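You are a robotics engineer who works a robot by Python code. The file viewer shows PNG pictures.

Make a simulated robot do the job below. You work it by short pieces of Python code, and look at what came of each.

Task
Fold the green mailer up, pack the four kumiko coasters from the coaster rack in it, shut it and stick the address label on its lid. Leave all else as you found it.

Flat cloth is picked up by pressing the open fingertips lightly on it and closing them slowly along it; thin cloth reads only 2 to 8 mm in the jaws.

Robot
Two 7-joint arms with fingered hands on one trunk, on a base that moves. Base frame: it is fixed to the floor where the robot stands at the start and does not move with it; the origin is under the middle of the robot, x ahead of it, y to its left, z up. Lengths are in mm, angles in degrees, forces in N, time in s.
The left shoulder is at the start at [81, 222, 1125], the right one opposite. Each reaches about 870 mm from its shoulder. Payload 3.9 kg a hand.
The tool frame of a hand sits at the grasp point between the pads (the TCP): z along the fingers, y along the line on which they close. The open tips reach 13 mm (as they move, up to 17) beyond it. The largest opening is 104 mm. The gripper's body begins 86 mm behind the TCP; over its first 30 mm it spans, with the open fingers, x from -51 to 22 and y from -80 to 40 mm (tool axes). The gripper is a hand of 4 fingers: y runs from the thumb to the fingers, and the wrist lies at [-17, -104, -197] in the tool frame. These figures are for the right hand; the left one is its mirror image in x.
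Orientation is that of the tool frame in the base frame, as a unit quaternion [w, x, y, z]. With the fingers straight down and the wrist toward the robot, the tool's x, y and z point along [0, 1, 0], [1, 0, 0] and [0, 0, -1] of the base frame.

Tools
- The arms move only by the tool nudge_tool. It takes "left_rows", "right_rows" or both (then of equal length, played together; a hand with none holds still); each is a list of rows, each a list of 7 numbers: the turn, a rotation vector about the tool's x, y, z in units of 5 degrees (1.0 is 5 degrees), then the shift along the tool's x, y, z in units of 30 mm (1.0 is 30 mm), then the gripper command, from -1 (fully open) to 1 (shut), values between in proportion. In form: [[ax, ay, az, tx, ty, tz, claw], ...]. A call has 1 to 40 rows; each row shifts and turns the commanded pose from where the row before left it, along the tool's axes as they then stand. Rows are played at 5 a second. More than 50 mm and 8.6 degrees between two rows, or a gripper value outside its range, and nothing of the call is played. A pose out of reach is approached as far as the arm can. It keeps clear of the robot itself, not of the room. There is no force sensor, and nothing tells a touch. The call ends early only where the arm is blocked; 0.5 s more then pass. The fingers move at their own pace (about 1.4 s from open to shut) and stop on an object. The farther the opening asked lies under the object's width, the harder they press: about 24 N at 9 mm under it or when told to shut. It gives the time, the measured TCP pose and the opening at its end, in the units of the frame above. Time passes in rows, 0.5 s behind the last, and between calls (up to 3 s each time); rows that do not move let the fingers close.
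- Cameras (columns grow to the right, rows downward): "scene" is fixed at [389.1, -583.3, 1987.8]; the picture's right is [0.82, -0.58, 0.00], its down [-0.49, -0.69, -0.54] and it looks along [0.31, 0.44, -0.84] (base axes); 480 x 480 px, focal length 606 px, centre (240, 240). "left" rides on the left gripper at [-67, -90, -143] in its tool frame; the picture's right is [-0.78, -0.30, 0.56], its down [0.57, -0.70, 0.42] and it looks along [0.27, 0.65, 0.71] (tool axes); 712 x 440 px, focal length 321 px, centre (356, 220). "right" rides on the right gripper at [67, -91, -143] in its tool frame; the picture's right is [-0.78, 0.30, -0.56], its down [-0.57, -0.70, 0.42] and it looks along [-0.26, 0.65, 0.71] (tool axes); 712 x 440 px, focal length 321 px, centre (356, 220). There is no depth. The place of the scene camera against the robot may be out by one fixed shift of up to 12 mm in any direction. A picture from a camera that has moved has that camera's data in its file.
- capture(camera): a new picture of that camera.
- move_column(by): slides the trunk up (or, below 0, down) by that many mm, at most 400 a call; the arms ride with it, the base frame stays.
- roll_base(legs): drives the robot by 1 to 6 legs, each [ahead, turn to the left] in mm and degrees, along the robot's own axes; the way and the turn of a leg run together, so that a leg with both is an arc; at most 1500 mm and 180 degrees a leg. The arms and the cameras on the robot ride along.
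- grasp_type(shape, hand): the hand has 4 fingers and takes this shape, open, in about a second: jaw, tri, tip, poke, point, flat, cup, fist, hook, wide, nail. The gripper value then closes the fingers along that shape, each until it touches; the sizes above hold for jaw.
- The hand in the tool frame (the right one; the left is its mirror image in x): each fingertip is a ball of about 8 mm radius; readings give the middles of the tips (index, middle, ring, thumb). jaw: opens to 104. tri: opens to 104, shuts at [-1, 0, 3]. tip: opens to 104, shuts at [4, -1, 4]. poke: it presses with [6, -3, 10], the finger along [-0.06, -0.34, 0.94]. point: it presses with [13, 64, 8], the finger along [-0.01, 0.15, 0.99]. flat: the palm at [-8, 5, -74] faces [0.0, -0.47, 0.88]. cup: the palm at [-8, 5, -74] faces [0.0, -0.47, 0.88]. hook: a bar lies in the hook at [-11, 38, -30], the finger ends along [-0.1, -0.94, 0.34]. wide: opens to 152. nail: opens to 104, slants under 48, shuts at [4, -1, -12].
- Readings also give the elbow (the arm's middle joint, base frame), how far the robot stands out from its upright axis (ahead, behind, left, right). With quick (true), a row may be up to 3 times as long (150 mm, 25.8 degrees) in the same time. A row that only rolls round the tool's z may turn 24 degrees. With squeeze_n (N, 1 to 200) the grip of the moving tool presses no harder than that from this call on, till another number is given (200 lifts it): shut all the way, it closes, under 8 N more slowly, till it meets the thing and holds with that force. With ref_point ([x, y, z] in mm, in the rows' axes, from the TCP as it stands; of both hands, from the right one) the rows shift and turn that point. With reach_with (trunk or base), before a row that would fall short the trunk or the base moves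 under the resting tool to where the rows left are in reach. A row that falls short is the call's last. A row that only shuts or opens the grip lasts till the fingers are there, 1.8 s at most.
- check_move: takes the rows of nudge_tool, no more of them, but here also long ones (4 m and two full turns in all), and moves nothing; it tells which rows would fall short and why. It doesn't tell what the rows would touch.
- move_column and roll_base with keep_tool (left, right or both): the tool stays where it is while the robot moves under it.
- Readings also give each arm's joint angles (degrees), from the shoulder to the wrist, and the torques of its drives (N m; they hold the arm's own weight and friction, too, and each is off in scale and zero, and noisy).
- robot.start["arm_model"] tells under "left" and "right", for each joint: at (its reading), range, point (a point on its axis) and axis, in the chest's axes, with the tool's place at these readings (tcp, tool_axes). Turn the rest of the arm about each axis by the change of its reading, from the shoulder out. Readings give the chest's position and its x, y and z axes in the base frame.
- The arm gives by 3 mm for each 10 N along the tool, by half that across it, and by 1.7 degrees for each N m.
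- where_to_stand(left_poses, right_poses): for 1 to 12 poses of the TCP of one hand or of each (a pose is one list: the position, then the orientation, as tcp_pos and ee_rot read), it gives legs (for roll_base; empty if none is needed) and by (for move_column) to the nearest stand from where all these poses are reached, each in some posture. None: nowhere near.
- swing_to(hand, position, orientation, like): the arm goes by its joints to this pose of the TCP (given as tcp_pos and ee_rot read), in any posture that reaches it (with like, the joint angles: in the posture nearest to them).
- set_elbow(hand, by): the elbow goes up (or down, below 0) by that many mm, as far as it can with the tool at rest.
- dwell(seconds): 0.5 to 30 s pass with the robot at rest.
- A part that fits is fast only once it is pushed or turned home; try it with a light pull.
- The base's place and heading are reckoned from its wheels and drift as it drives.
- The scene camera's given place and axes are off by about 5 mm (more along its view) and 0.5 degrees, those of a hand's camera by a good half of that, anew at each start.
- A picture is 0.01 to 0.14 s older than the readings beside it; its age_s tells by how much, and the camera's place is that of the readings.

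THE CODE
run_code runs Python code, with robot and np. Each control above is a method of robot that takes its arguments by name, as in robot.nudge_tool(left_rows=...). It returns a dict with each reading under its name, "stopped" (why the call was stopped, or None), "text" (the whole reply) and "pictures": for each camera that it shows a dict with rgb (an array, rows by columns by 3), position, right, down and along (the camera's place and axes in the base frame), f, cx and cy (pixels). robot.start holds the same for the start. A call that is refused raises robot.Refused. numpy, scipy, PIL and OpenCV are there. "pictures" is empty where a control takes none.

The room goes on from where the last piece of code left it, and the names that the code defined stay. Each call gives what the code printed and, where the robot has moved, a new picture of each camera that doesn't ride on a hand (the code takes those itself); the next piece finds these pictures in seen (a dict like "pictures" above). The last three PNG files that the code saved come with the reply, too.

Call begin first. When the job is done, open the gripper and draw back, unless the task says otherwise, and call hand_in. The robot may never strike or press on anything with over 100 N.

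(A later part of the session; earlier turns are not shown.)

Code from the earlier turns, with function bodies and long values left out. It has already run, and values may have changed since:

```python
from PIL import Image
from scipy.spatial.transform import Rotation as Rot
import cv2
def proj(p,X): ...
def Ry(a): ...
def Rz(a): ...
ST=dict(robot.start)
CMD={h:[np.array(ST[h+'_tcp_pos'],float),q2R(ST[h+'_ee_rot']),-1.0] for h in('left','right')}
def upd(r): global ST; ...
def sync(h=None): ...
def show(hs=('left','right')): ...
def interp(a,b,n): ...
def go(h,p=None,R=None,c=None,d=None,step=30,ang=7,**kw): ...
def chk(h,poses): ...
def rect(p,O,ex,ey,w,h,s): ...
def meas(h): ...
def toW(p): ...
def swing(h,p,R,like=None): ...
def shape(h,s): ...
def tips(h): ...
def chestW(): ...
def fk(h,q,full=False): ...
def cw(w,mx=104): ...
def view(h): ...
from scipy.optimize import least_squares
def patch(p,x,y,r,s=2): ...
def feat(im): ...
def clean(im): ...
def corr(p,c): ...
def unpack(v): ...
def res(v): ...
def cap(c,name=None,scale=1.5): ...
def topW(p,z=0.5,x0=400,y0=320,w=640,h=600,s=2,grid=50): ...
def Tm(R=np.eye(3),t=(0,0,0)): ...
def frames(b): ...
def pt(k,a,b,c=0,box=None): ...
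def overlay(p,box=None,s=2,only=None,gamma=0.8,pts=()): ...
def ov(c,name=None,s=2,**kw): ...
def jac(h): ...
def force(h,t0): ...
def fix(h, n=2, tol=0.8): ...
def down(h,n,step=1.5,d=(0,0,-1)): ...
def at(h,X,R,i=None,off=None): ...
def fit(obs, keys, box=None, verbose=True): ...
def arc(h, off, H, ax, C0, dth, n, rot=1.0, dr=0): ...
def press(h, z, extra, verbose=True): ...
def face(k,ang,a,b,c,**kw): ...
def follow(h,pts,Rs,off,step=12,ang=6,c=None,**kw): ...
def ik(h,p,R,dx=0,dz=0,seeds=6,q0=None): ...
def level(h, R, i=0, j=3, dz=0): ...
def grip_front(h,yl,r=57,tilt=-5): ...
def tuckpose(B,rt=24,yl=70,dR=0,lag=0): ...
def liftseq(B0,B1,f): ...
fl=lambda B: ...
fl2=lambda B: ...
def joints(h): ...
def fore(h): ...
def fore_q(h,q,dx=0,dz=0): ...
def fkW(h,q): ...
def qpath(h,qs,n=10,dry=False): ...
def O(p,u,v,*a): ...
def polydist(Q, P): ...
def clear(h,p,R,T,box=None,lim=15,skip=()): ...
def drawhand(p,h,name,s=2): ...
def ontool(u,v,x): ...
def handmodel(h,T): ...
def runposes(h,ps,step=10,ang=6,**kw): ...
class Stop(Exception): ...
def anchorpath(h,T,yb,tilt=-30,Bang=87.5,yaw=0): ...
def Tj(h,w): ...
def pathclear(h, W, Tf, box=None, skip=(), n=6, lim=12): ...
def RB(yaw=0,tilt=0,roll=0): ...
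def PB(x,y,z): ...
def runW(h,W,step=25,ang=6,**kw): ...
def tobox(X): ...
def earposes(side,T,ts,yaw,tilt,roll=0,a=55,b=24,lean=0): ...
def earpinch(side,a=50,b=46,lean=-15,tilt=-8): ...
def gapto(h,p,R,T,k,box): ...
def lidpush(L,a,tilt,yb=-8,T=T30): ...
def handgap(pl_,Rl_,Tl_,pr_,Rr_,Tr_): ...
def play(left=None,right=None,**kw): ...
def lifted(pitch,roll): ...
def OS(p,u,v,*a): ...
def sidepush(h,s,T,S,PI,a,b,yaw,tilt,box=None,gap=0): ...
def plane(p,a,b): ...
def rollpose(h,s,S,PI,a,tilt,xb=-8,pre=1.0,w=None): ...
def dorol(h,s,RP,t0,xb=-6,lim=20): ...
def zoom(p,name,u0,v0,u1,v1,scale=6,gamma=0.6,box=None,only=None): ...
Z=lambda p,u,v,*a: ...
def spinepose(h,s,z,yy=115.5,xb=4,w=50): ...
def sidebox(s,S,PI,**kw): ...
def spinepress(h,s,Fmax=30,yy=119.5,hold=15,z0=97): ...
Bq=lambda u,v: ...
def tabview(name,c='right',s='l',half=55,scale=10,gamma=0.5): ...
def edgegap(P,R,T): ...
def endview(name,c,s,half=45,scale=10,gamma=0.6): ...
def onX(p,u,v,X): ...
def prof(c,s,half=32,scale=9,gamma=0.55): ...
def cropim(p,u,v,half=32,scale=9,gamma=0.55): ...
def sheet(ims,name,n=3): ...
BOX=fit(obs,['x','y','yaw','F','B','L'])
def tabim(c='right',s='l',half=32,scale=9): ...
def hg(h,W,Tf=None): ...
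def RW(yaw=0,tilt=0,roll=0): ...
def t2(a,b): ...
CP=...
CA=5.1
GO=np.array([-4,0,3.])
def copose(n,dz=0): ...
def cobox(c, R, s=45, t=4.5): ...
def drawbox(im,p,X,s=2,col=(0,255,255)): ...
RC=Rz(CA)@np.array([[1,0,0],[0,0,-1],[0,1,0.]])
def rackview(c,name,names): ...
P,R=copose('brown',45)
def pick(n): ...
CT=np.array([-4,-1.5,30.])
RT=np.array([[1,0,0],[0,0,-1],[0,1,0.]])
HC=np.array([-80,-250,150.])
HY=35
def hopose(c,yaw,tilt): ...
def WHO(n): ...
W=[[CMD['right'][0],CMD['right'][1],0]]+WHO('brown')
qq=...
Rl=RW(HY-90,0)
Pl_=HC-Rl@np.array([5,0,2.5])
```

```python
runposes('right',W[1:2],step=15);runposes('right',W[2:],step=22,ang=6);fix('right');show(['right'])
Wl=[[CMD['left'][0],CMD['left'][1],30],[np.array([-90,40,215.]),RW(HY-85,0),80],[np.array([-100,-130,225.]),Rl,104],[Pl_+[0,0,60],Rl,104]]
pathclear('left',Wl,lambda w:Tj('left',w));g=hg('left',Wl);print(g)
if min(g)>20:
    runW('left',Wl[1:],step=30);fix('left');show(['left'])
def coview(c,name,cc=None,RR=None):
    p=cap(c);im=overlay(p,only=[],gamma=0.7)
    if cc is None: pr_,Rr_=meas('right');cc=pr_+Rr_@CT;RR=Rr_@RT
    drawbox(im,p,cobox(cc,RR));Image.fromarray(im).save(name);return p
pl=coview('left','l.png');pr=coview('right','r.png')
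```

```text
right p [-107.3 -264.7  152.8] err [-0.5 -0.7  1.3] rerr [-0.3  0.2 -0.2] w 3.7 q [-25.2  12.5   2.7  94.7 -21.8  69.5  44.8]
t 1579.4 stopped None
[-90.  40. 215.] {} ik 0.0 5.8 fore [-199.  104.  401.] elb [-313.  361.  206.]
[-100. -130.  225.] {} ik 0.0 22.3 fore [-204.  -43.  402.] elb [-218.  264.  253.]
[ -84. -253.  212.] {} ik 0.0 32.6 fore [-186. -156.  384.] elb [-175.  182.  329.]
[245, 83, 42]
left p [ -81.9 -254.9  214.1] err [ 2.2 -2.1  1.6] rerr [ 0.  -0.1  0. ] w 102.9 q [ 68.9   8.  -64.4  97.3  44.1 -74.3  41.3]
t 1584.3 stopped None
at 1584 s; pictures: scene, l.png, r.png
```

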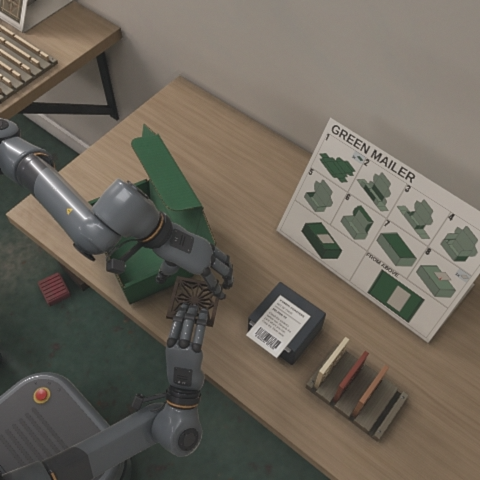

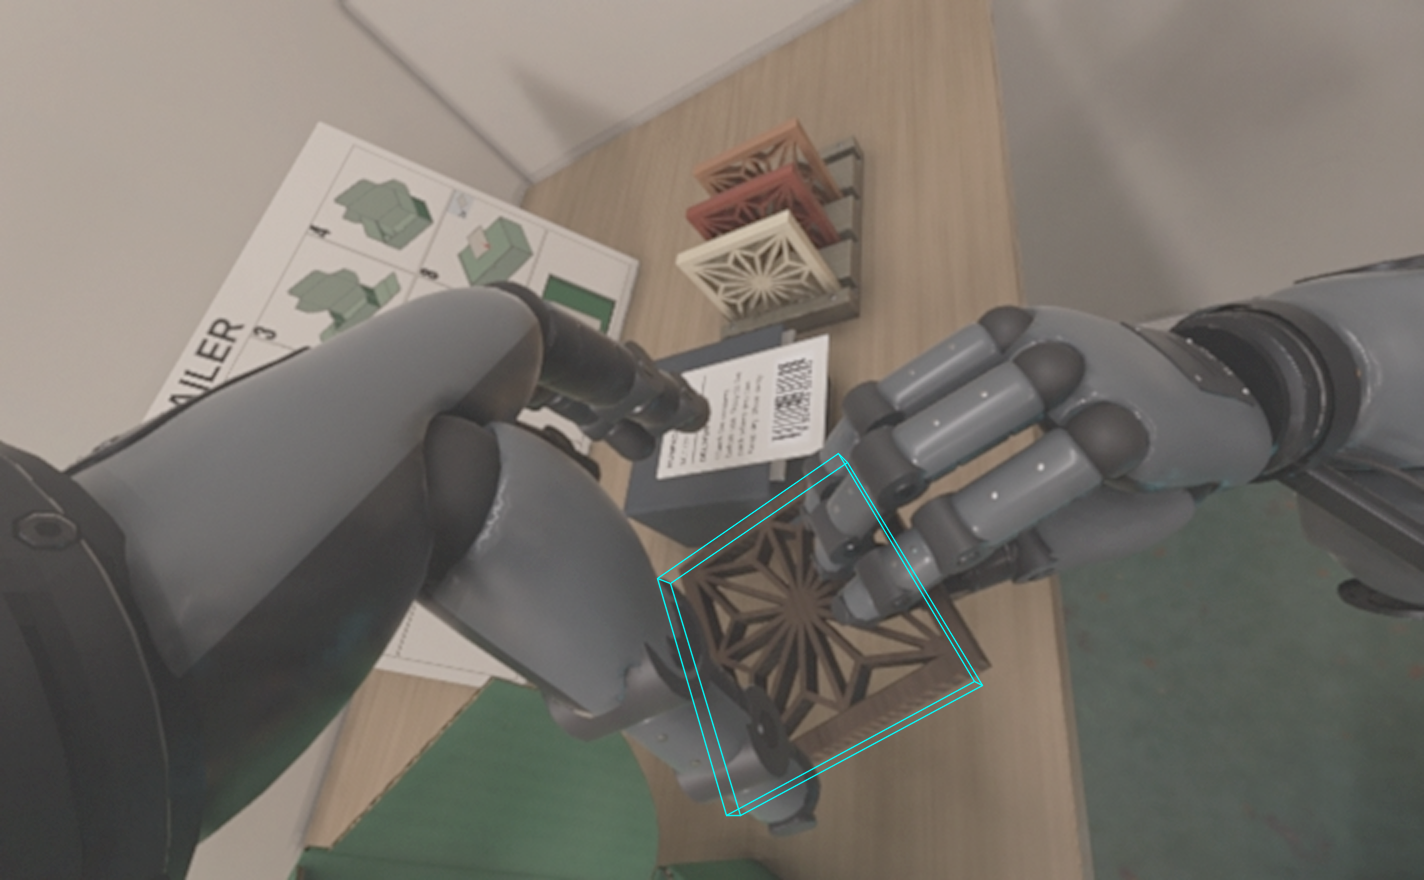

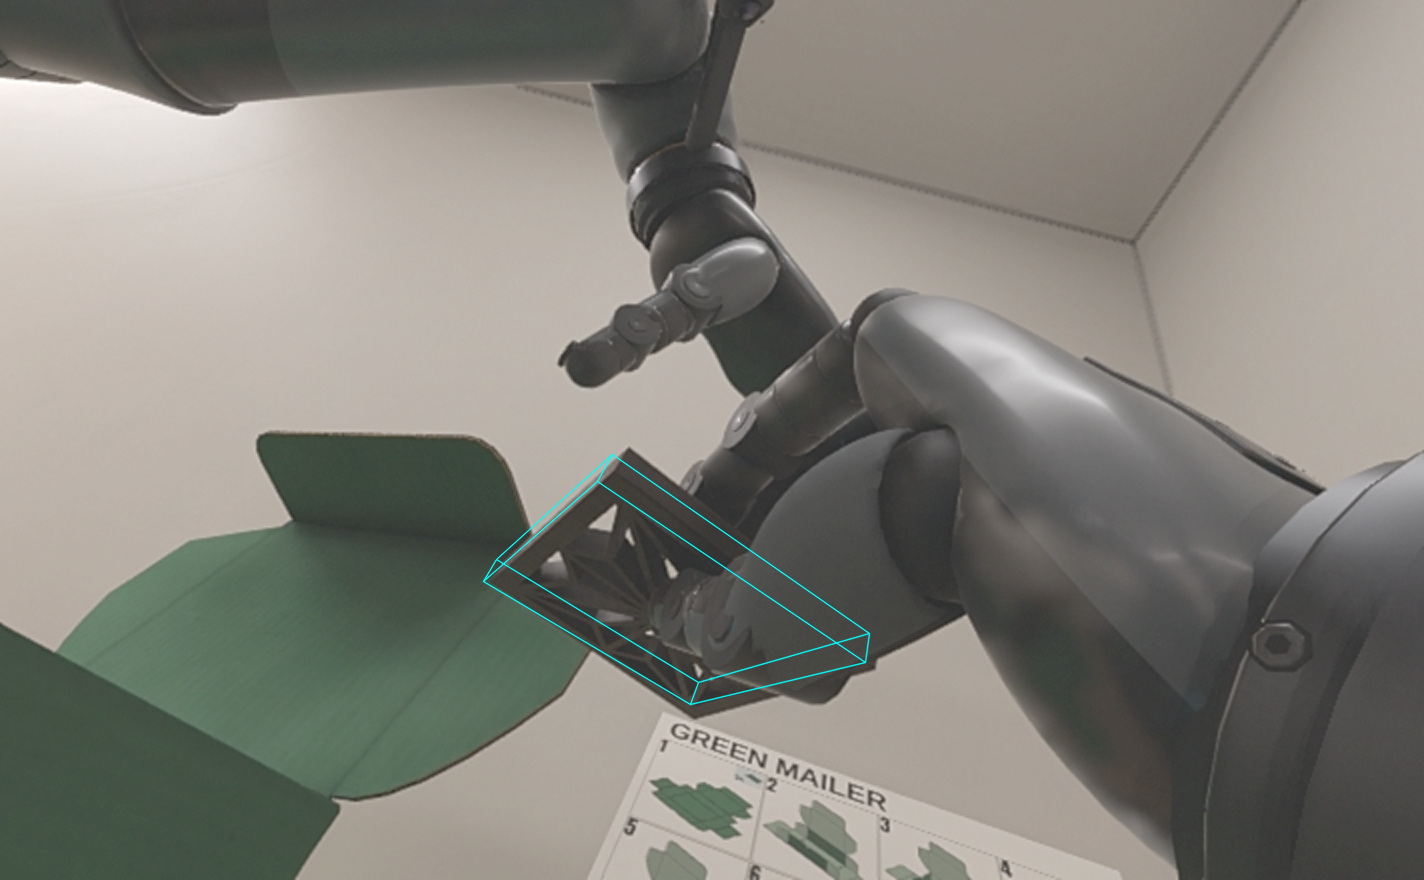

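```python
def cofit(obs,c0,R0,s=45,t=4.5):
    def mk(v): return c0+v[:3],Rot.from_rotvec(np.radians(v[3:])).as_matrix()@R0
    def f(v):
        c,R=mk(v);return np.concatenate([proj(o[0],c+R@(np.array(o[3:6])*[s,s,t]))-np.array(o[1:3])/2 for o in obs]+[v*0.05])
    r=least_squares(f,np.zeros(6));print('shift',r.x[:3].round(1),'rot',r.x[3:].round(1),'res',r.fun[:-6].round(1));return mk(r.x)
pr_,Rr_=meas('right')
obs=[(pr,629,448,1,-1,-1),(pr,487,580,1,1,1),(pr,695,716,-1,1,1),(pr,876,668,-1,-1,1),(pl,991,665,1,-1,1),(pl,680,570,-1,1,-1)]
cc,RR=cofit(obs,pr_+Rr_@CT,Rr_@RT);c4,R4=cofit(obs[:4],pr_+Rr_@CT,Rr_@RT)
print(Rr_.T@(cc-pr_),(Rr_.T@RR).round(3),RR[:,2].round(3))
pl=coview('left','l.png',cc,RR);pr=coview('right','r.png',cc,RR)
```

```text
shift [-3.2 -4.  -1.7] rot [0.9 3.  0.4] res [ 1.2 -1.1  0.6  1.  -0.   1.1  2.4  0.9  1.5  3.  -3.9  1.8]
shift [-1.9 -3.  -0.9] rot [0.9 2.6 0.4] res [-0.2 -0.3  0.5  0.5 -0.7 -0.4  0.3  0.2]
[-5.4 -3.3 25.1] [[ 1.  0.  0.]
 [ 0. -0. -1.]
 [-0.  1. -0.]] [-0.1  0.  -1. ]
at 1584 s; pictures: l.png, r.png
```

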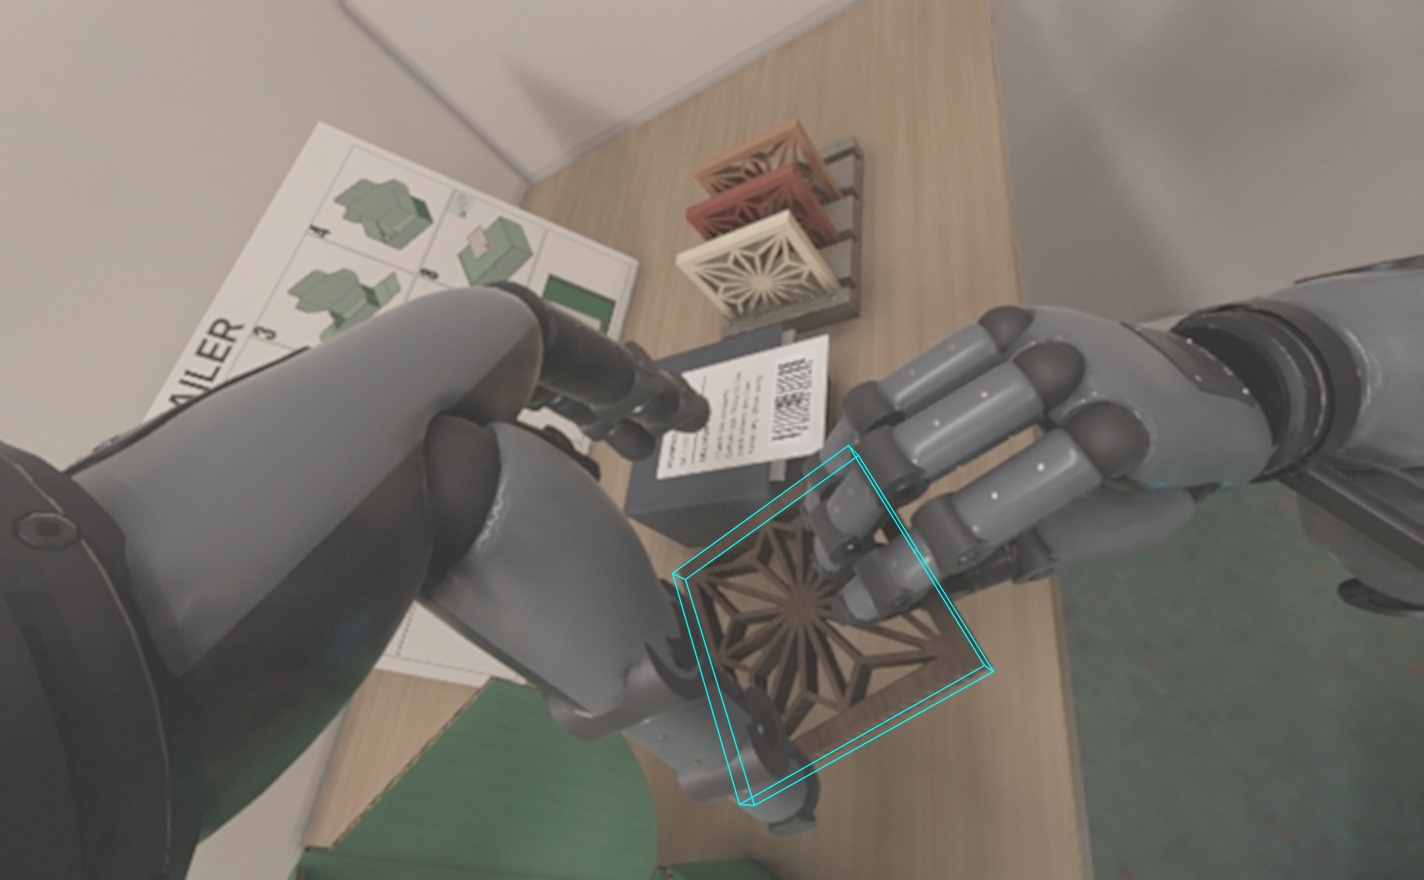

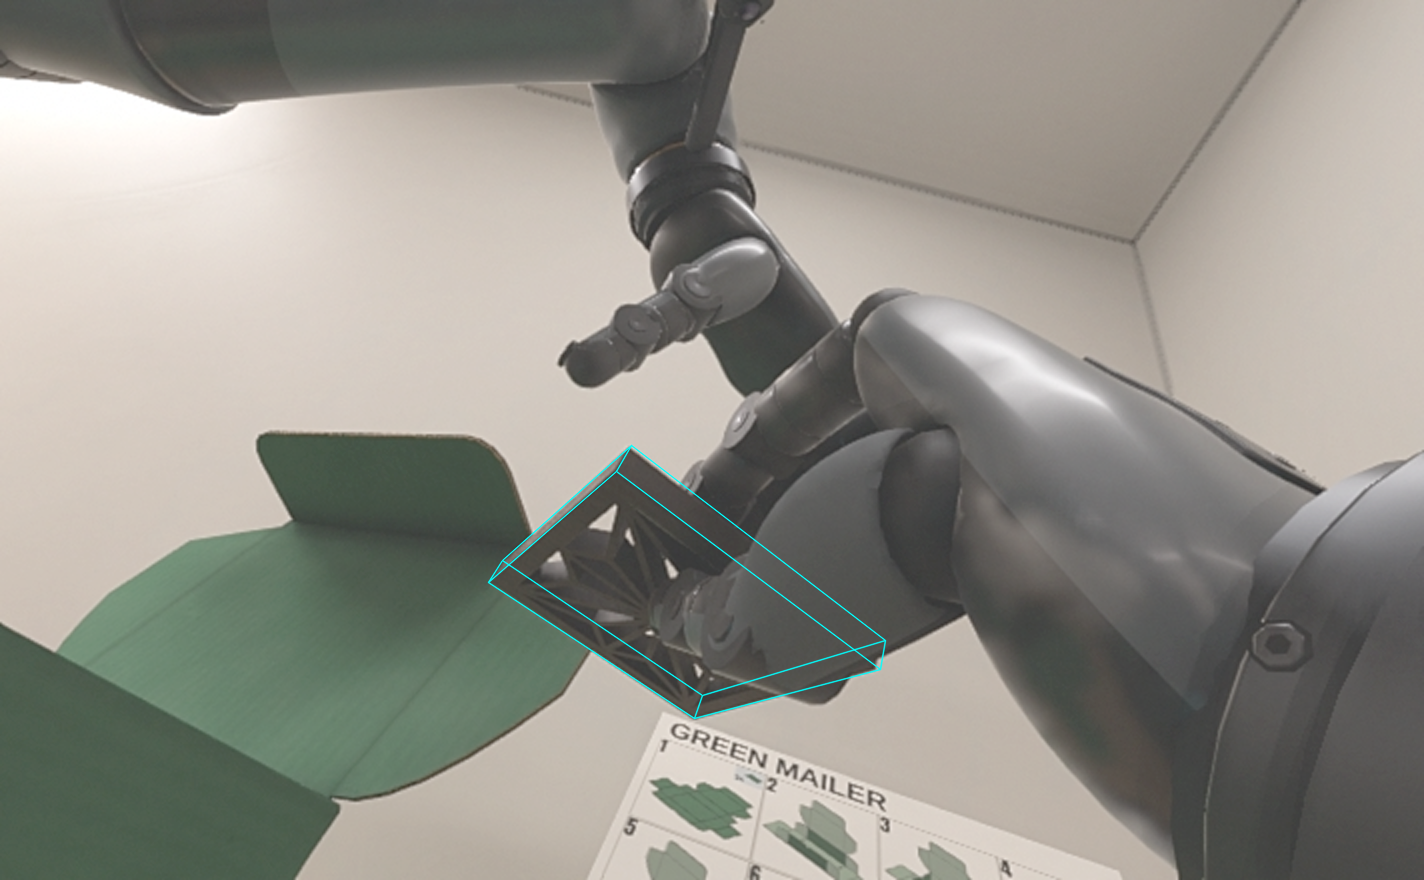

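```python
CL=np.array([2,0,2.0])
def leftpose(cc,RR):
    R=np.column_stack([RR[:,1],-RR[:,0],RR[:,2]]);assert np.linalg.det(R)>0.9
    Rc=R.copy();R=R@Ry(-3)
    if (R@np.array([35,0,0.])-Rc@np.array([35,0,0.]))@Rc[:,2]<0: R=Rc@Ry(3)
    return cc-R@CL,R
P,R=leftpose(cc,RR);print(((Tj('left',90)@R.T+P-cc)@RR).round(1))
go('left',p=P+[0,0,22],R=R,step=12);fix('left');go('left',d=[0,0,-22],step=6)
e=P-meas('left')[0];print(e)
if np.abs(e).max()>1.2: go('left',d=e);print(P-meas('left')[0])
print(((tips('left')-cc)@RR).round(1))
pl=coview('left','l.png',cc,RR);pr=coview('right','r.png',cc,RR)
```

```text
[[-52.6 -13.4   1.1]
 [-52.5   9.1   2.2]
 [-53.2  32.8  -0.2]
 [ 53.6  -1.5   0.1]]
[-1.  -0.5  1.1]
[[-55.9 -12.9   2. ]
 [-60.4  10.1   4. ]
 [-60.   33.4   1.2]
 [ 60.9  -1.1   0.3]]
at 1588 s; pictures: scene, l.png, r.png
```

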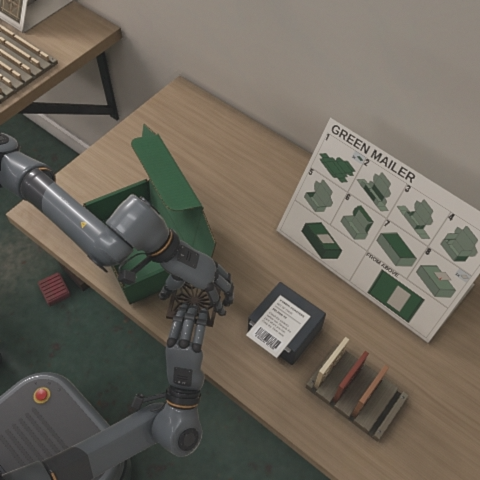

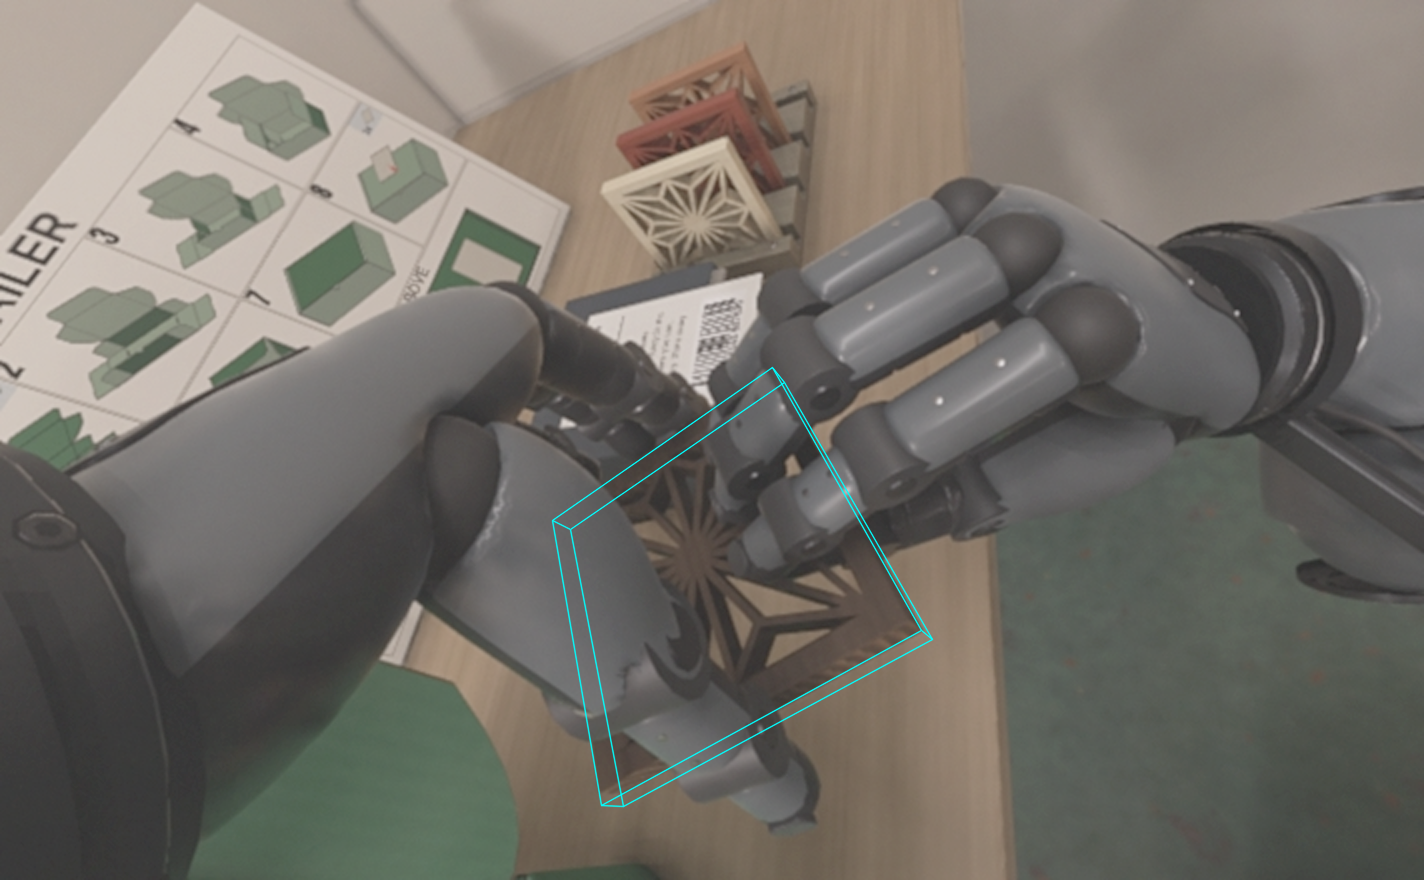

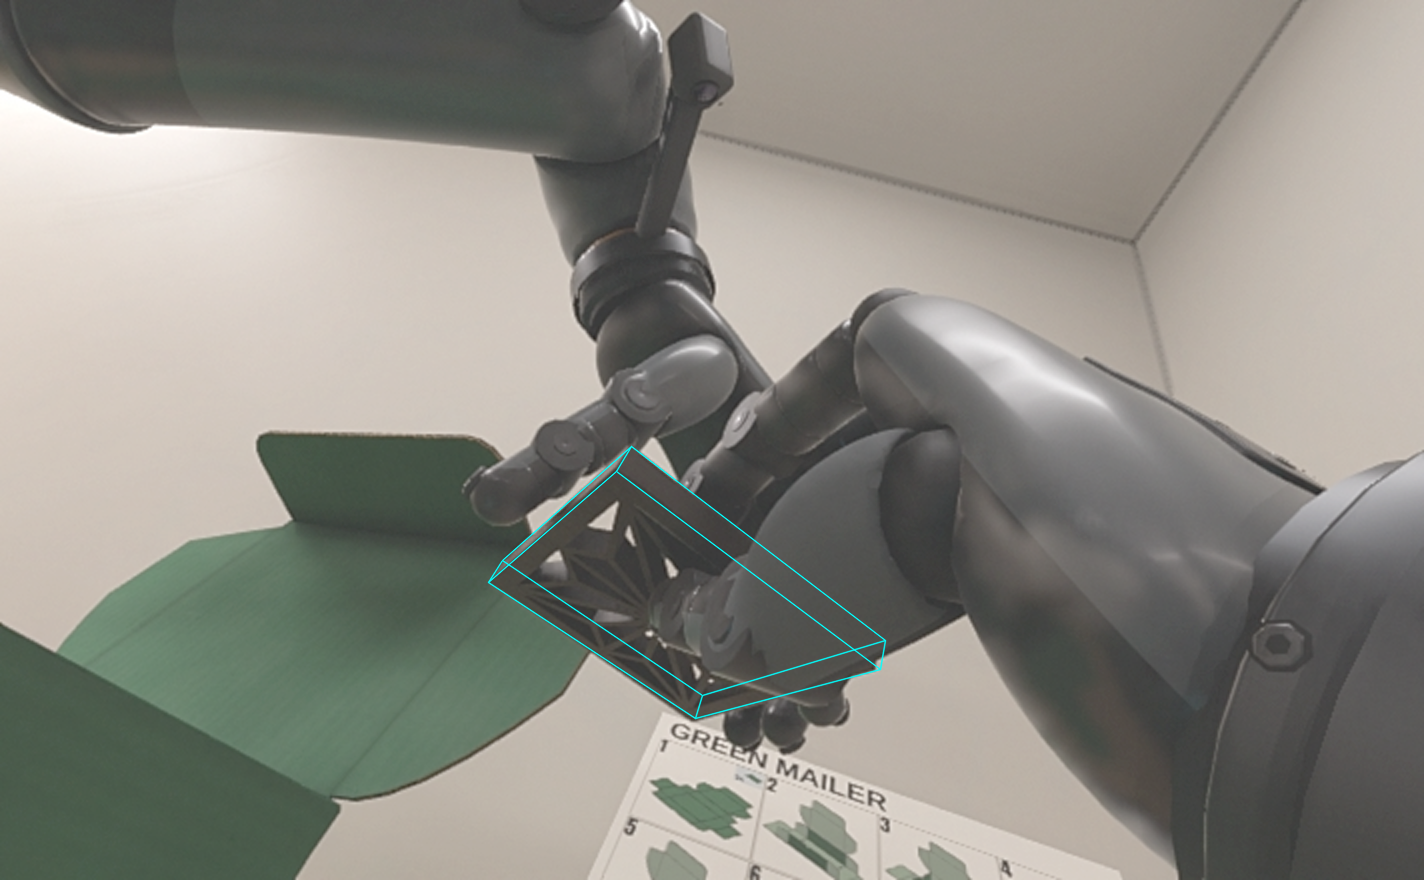

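```python
def takeover(cc,RR):
    go('left',c=cw(70),squeeze_n=15);go('left');upd(robot.dwell(seconds=0.6))
    w=ST['left_gripper_width'];print('left w',w,((tips('left')-cc)@RR).round(1).tolist())
    return 84<w<95
ok=takeover(cc,RR)
if ok:
    go('right',c=cw(22));upd(robot.dwell(seconds=0.5));print(ST['left_gripper_width'])
    Rr_=CMD['right'][1];go('right',d=-Rr_[:,2]*45,step=8);print(ST['left_gripper_width'],((tips('left')-cc)@RR).round(1).tolist())
pl=coview('left','l.png',cc,RR);pr=coview('right','r.png',cc,RR)
```

```text
left w 90.5 [[-53.4, -13.0, 2.3], [-52.4, 10.5, 3.4], [-53.0, 32.6, -0.1], [49.8, -0.7, 2.2]]
93.7
93.6 [[-53.4, -13.0, 2.2], [-52.5, 10.4, 3.3], [-51.6, 33.0, 1.6], [51.8, -0.7, 1.6]]
at 1593 s; pictures: scene, l.png, r.png
```

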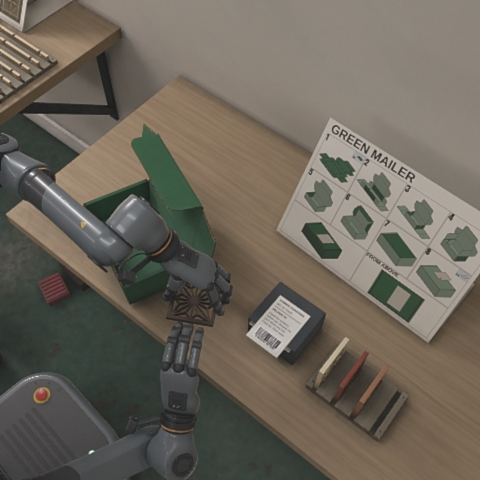

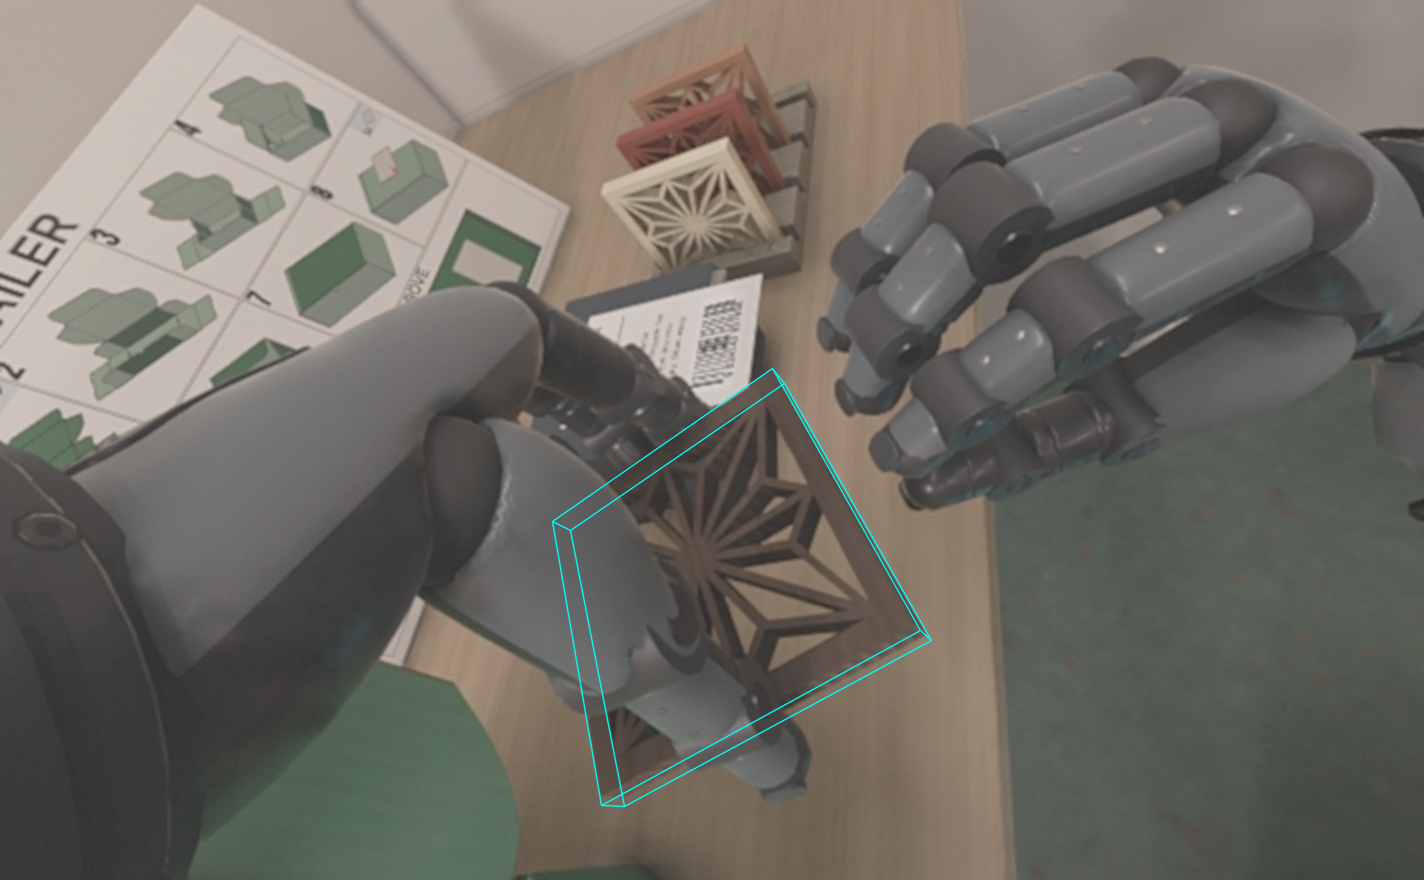

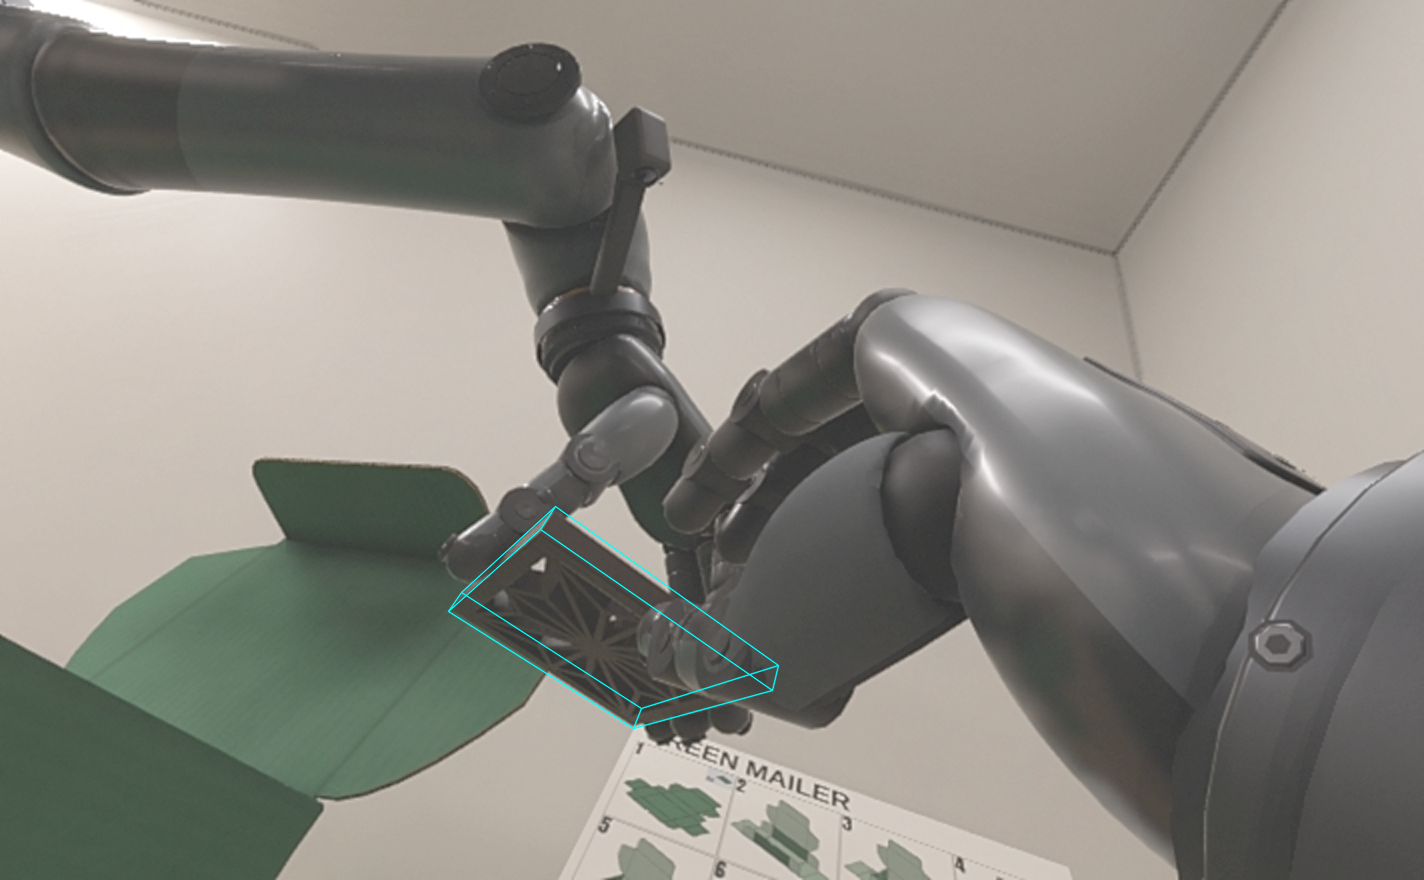

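```python
pl_,Rl_=meas('left');cL=Rl_.T@(cc-pl_);RL=Rl_.T@RR
def flatR(yaw): return Rz(yaw)@np.array([[0,1,0],[1,0,0],[0,0,-1.]])
def lp(c,yaw): R=flatR(yaw)@RL.T;return [np.array(c,float)-R@cL,R,90]
def WBOX(): return [lp([-100,-200,150],15),lp(PB(-45,-60,135),BOX['yaw']+10),lp(PB(-20,18,115),BOX['yaw']),lp(PB(0,18,98),BOX['yaw'])]
sync('left');Wl=[[CMD['left'][0],CMD['left'][1],90]]+WBOX()
pathclear('left',Wl,lambda w:Tj('left',w));g=hg('left',Wl);print(g)
if min(g)>10:
    runposes('left',Wl[1:],step=18);fix('left');print(ST['left_gripper_width'])
def heldview(c,name):
    p=cap(c);im=overlay(p,gamma=0.7);a,b=meas('left');drawbox(im,p,cobox(a+b@cL,b@RL));Image.fromarray(im).save(name);return p
pl=heldview('left','l.png');ps=ov('scene')
```

```text
[-101. -202.  152.] {} ik 0.0 39.7 fore [-163.  -95.  339.] elb [-192.  243.  290.]
[-97. -55. 137.] {} ik 0.0 30.0 fore [-112.   34.  350.] elb [-236.  341.  266.]
[-49.  12. 117.] {} ik 0.0 34.7 fore [-39.  82. 341.] elb [-235.  354.  277.]
[-30.   5. 100.] {'T': (-4, 'wrist')} ik 0.0 35.2 fore [-18.  73. 325.] elb [-228.  338.  275.]
[38, 38, 165, 242]
91.4
at 1599 s; pictures: scene, l.png, scene.png
```

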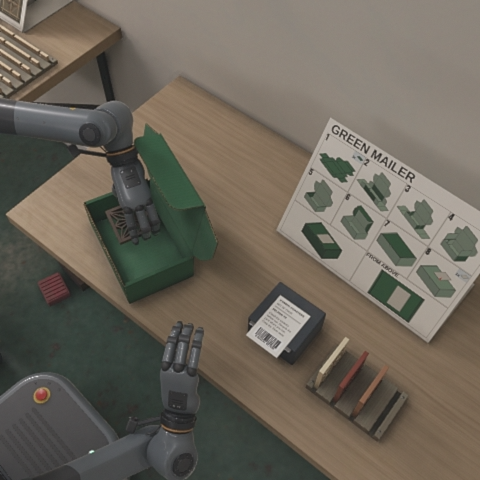

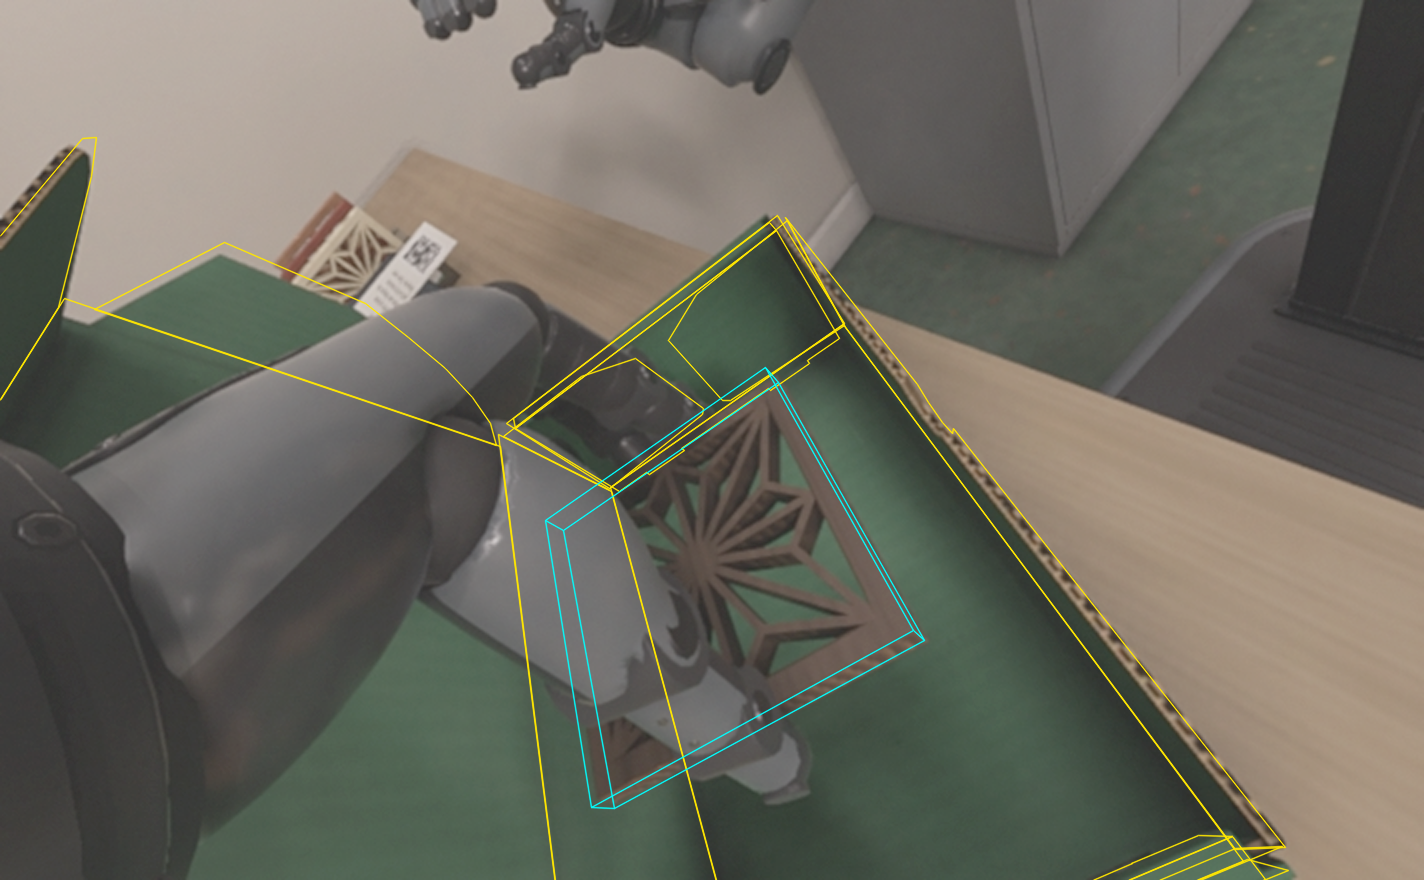

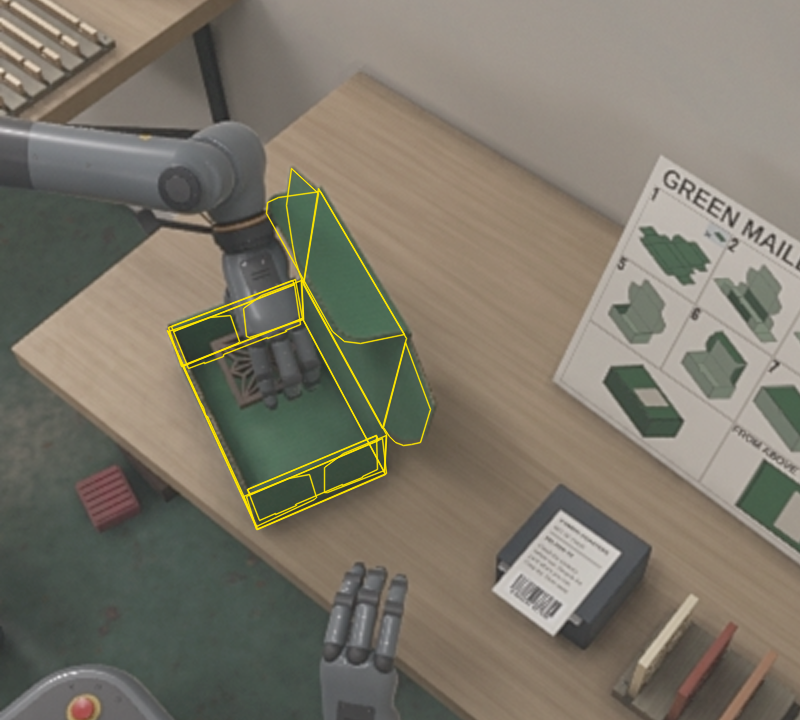

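```python
c=PB(2,0,0);BOX.update(x=round(c[0],1),y=round(c[1],1),F=89)
for cx,cy in((-12,28),(-16,30),(-14,22)):
    print(cx,cy,[clear('left',*lp(PB(cx,cy,z),BOX['yaw'])[:2],Tj('left',98),lim=14,skip=('floor',)) for z in(98,60,35,10)])
```

```text
-12 28 [{'T': (8, 'wrist')}, {'T': (8, 'wrist')}, {'T': (10, 'wrist')}, {'table': (1, 'mid')}]
-16 30 [{'T': (13, 'wrist')}, {'T': (12, 'wrist')}, {}, {'table': (1, 'mid')}]
-14 22 [{'T': (10, 'wrist')}, {'T': (7, 'wrist')}, {'T': (9, 'wrist')}, {'table': (1, 'mid')}]
at 1599 s; pictures: none, as the robot has not moved
```

```python
DX,DY=-14,29
def setdown(zc):
    # zc: height of the coaster's middle when it lies
    runposes('left',[lp(PB(DX,DY,98),BOX['yaw'])],step=8);runposes('left',[lp(PB(DX,DY,zc+18),BOX['yaw'])],step=12);fix('left')
    a,b=meas('left');print('at',tobox(a+b@cL).round(1),ST['left_gripper_width'])
    t0=np.array(ST['left_joint torques']);z0=meas('left')[0][2]-CMD['left'][0][2]
    for i in range(9):
        go('left',d=[0,0,-2.5],step=2.5);a,b=meas('left');c=tobox(a+b@cL);F=force('left',t0);lag=a[2]-CMD['left'][0][2]-z0
        print(c.round(1),F,round(lag,1),tips('left')[:,2].round(1))
        if (F[2]>3.5 and lag>1.5) or F[2]>6 or c[2]<zc+0.5: break
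def letgo():
    sync('left');go('left',c=cw(97),squeeze_n=15);upd(robot.dwell(seconds=0.6));go('left',c=-1.0);upd(robot.dwell(seconds=0.5))
    go('left',d=[0,0,15],step=5);go('left',p=lp(PB(DX-4,DY,110),BOX['yaw'])[0],step=15)
setdown(5.4);pl=heldview('left','l.png')
```

```text
at [-13.9  29.9  23.7] 93.6
[-12.9  30.4  22.6] [-0.9  1.1  0.7] 1.4 [20.3 19.5 21.3 21. ]
[-14.1  31.6  18.6] [-1.1  1.1  1.1] -0.1 [16.3 15.5 17.  16.8]
[-13.7  29.5  16.7] [-1.3  1.5  1.3] 0.5 [14.4 13.6 15.1 16.2]
[-15.8  29.9  15.7] [-1.3  0.7  3. ] 2.0 [13.5 12.7 14.3 15.1]
[-14.8  30.5  14.8] [-1.5  1.1  5.7] 3.6 [12.9 11.8 14.4 13.4]
at 1606 s; pictures: scene, l.png
```

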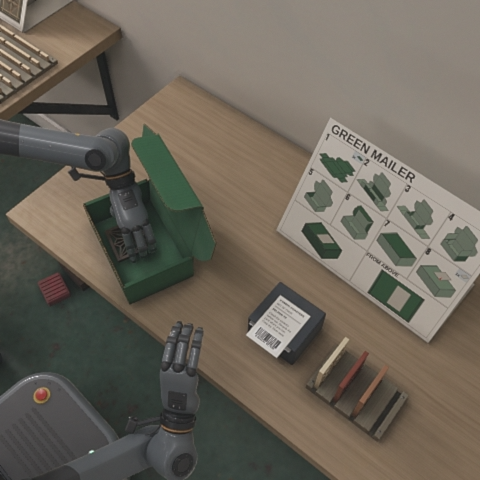

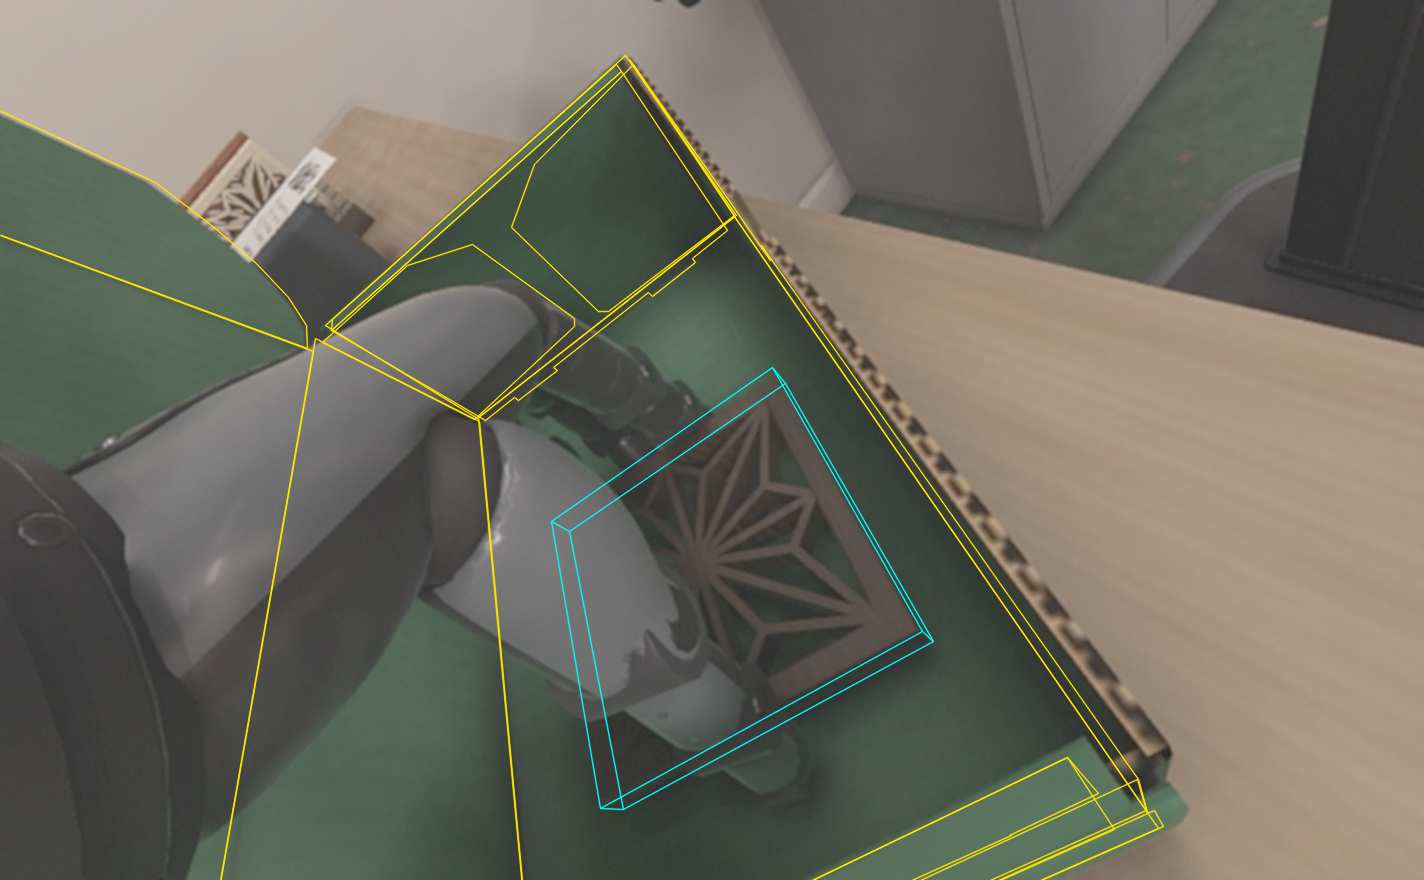

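```python
letgo();p=cap('left');im=overlay(p,gamma=0.7);drawbox(im,p,cobox(PB(DX,DY,5.4),flatR(BOX['yaw'])));Image.fromarray(im).save('l.png');pl=p
```

```text
at 1616 s; pictures: scene, l.png
```

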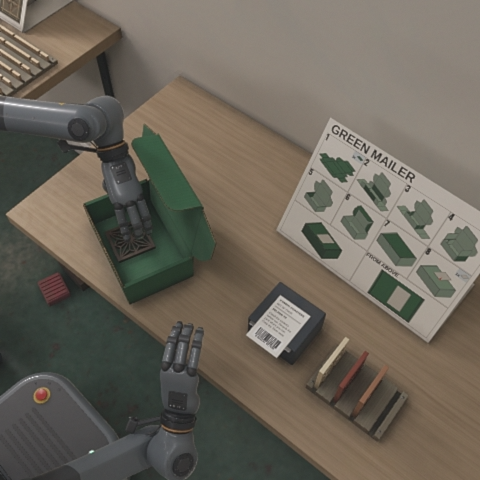

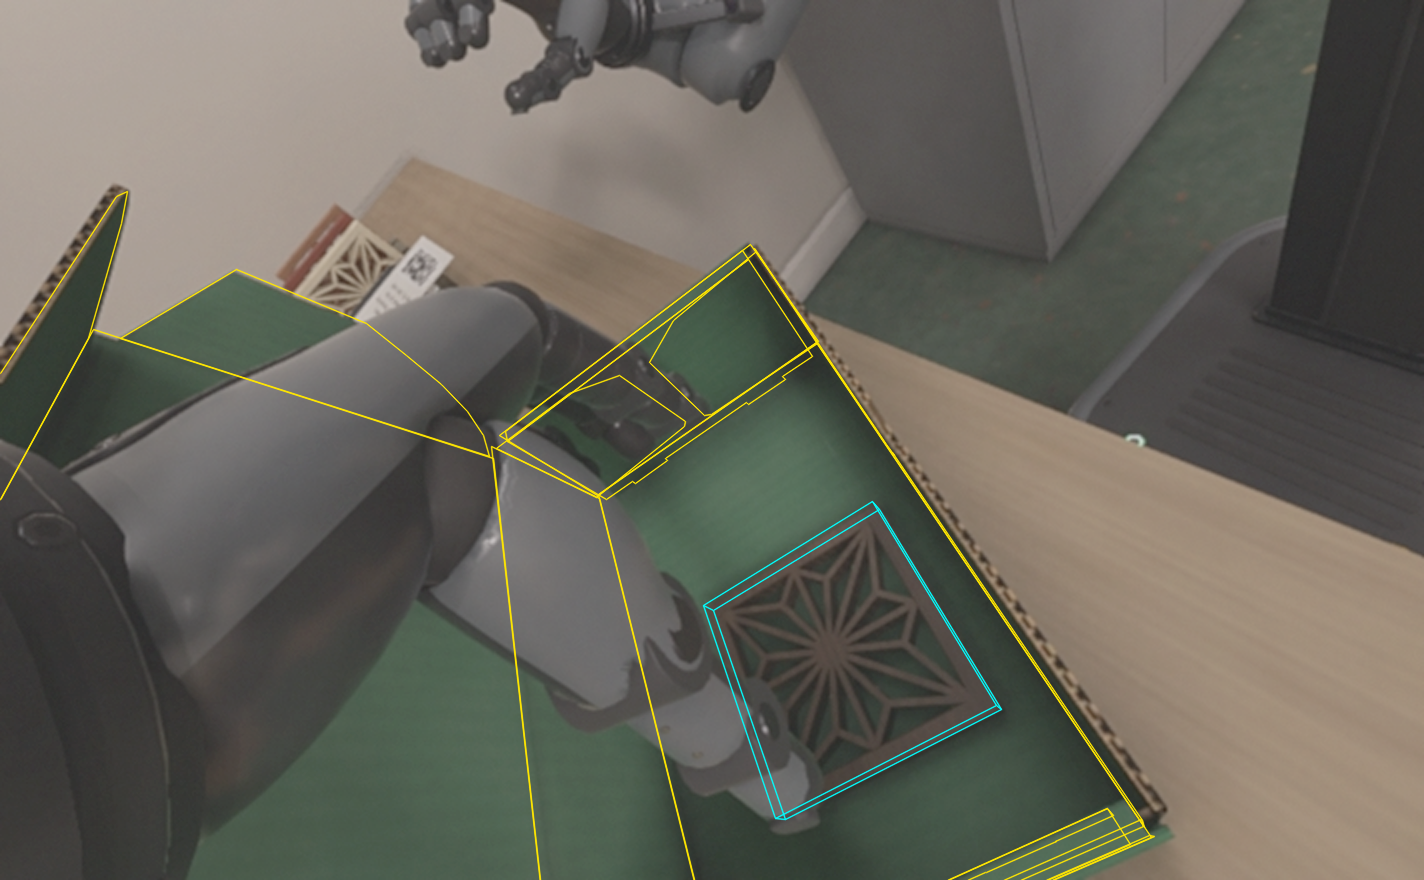

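```python
Rl=RW(HY-90,0)
def fetch(n,rest):
    sync()
    Wl=[[CMD['left'][0],CMD['left'][1],104],[PB(-50,0,150),RB(-80,0),104],[np.array([-110,-80,215.]),Rl,104]]
    runW('left',Wl[1:],step=25)
    W=WHO(n)[::-1][1:]+[[copose(n,45)[0],copose(n,45)[1],0]]
    runW('right',[[p,R,20] for p,R,_ in W],step=30);fix('right')
    return rackview('right','r.png',[n]+rest)
p=fetch('orange',['red','cream']);show()
```

```text
left p [-109.4  -81.4  214.7] err [ 0.6 -1.4 -0.3] rerr [-0.   0.2 -0.2] w 100.2 q [ 56.   39.8 -59.8 131.   49.  -75.   40.1]
right p [  59.  -596.9  122.3] err [-0.3  0.2  0.3] rerr [-0.  -0.2  0. ] w 19.0 q [ 31.7  57.2 -24.3  69.7  25.7 -88.8  89.7]
t 1626.4 stopped None
at 1626 s; pictures: scene, r.png
```

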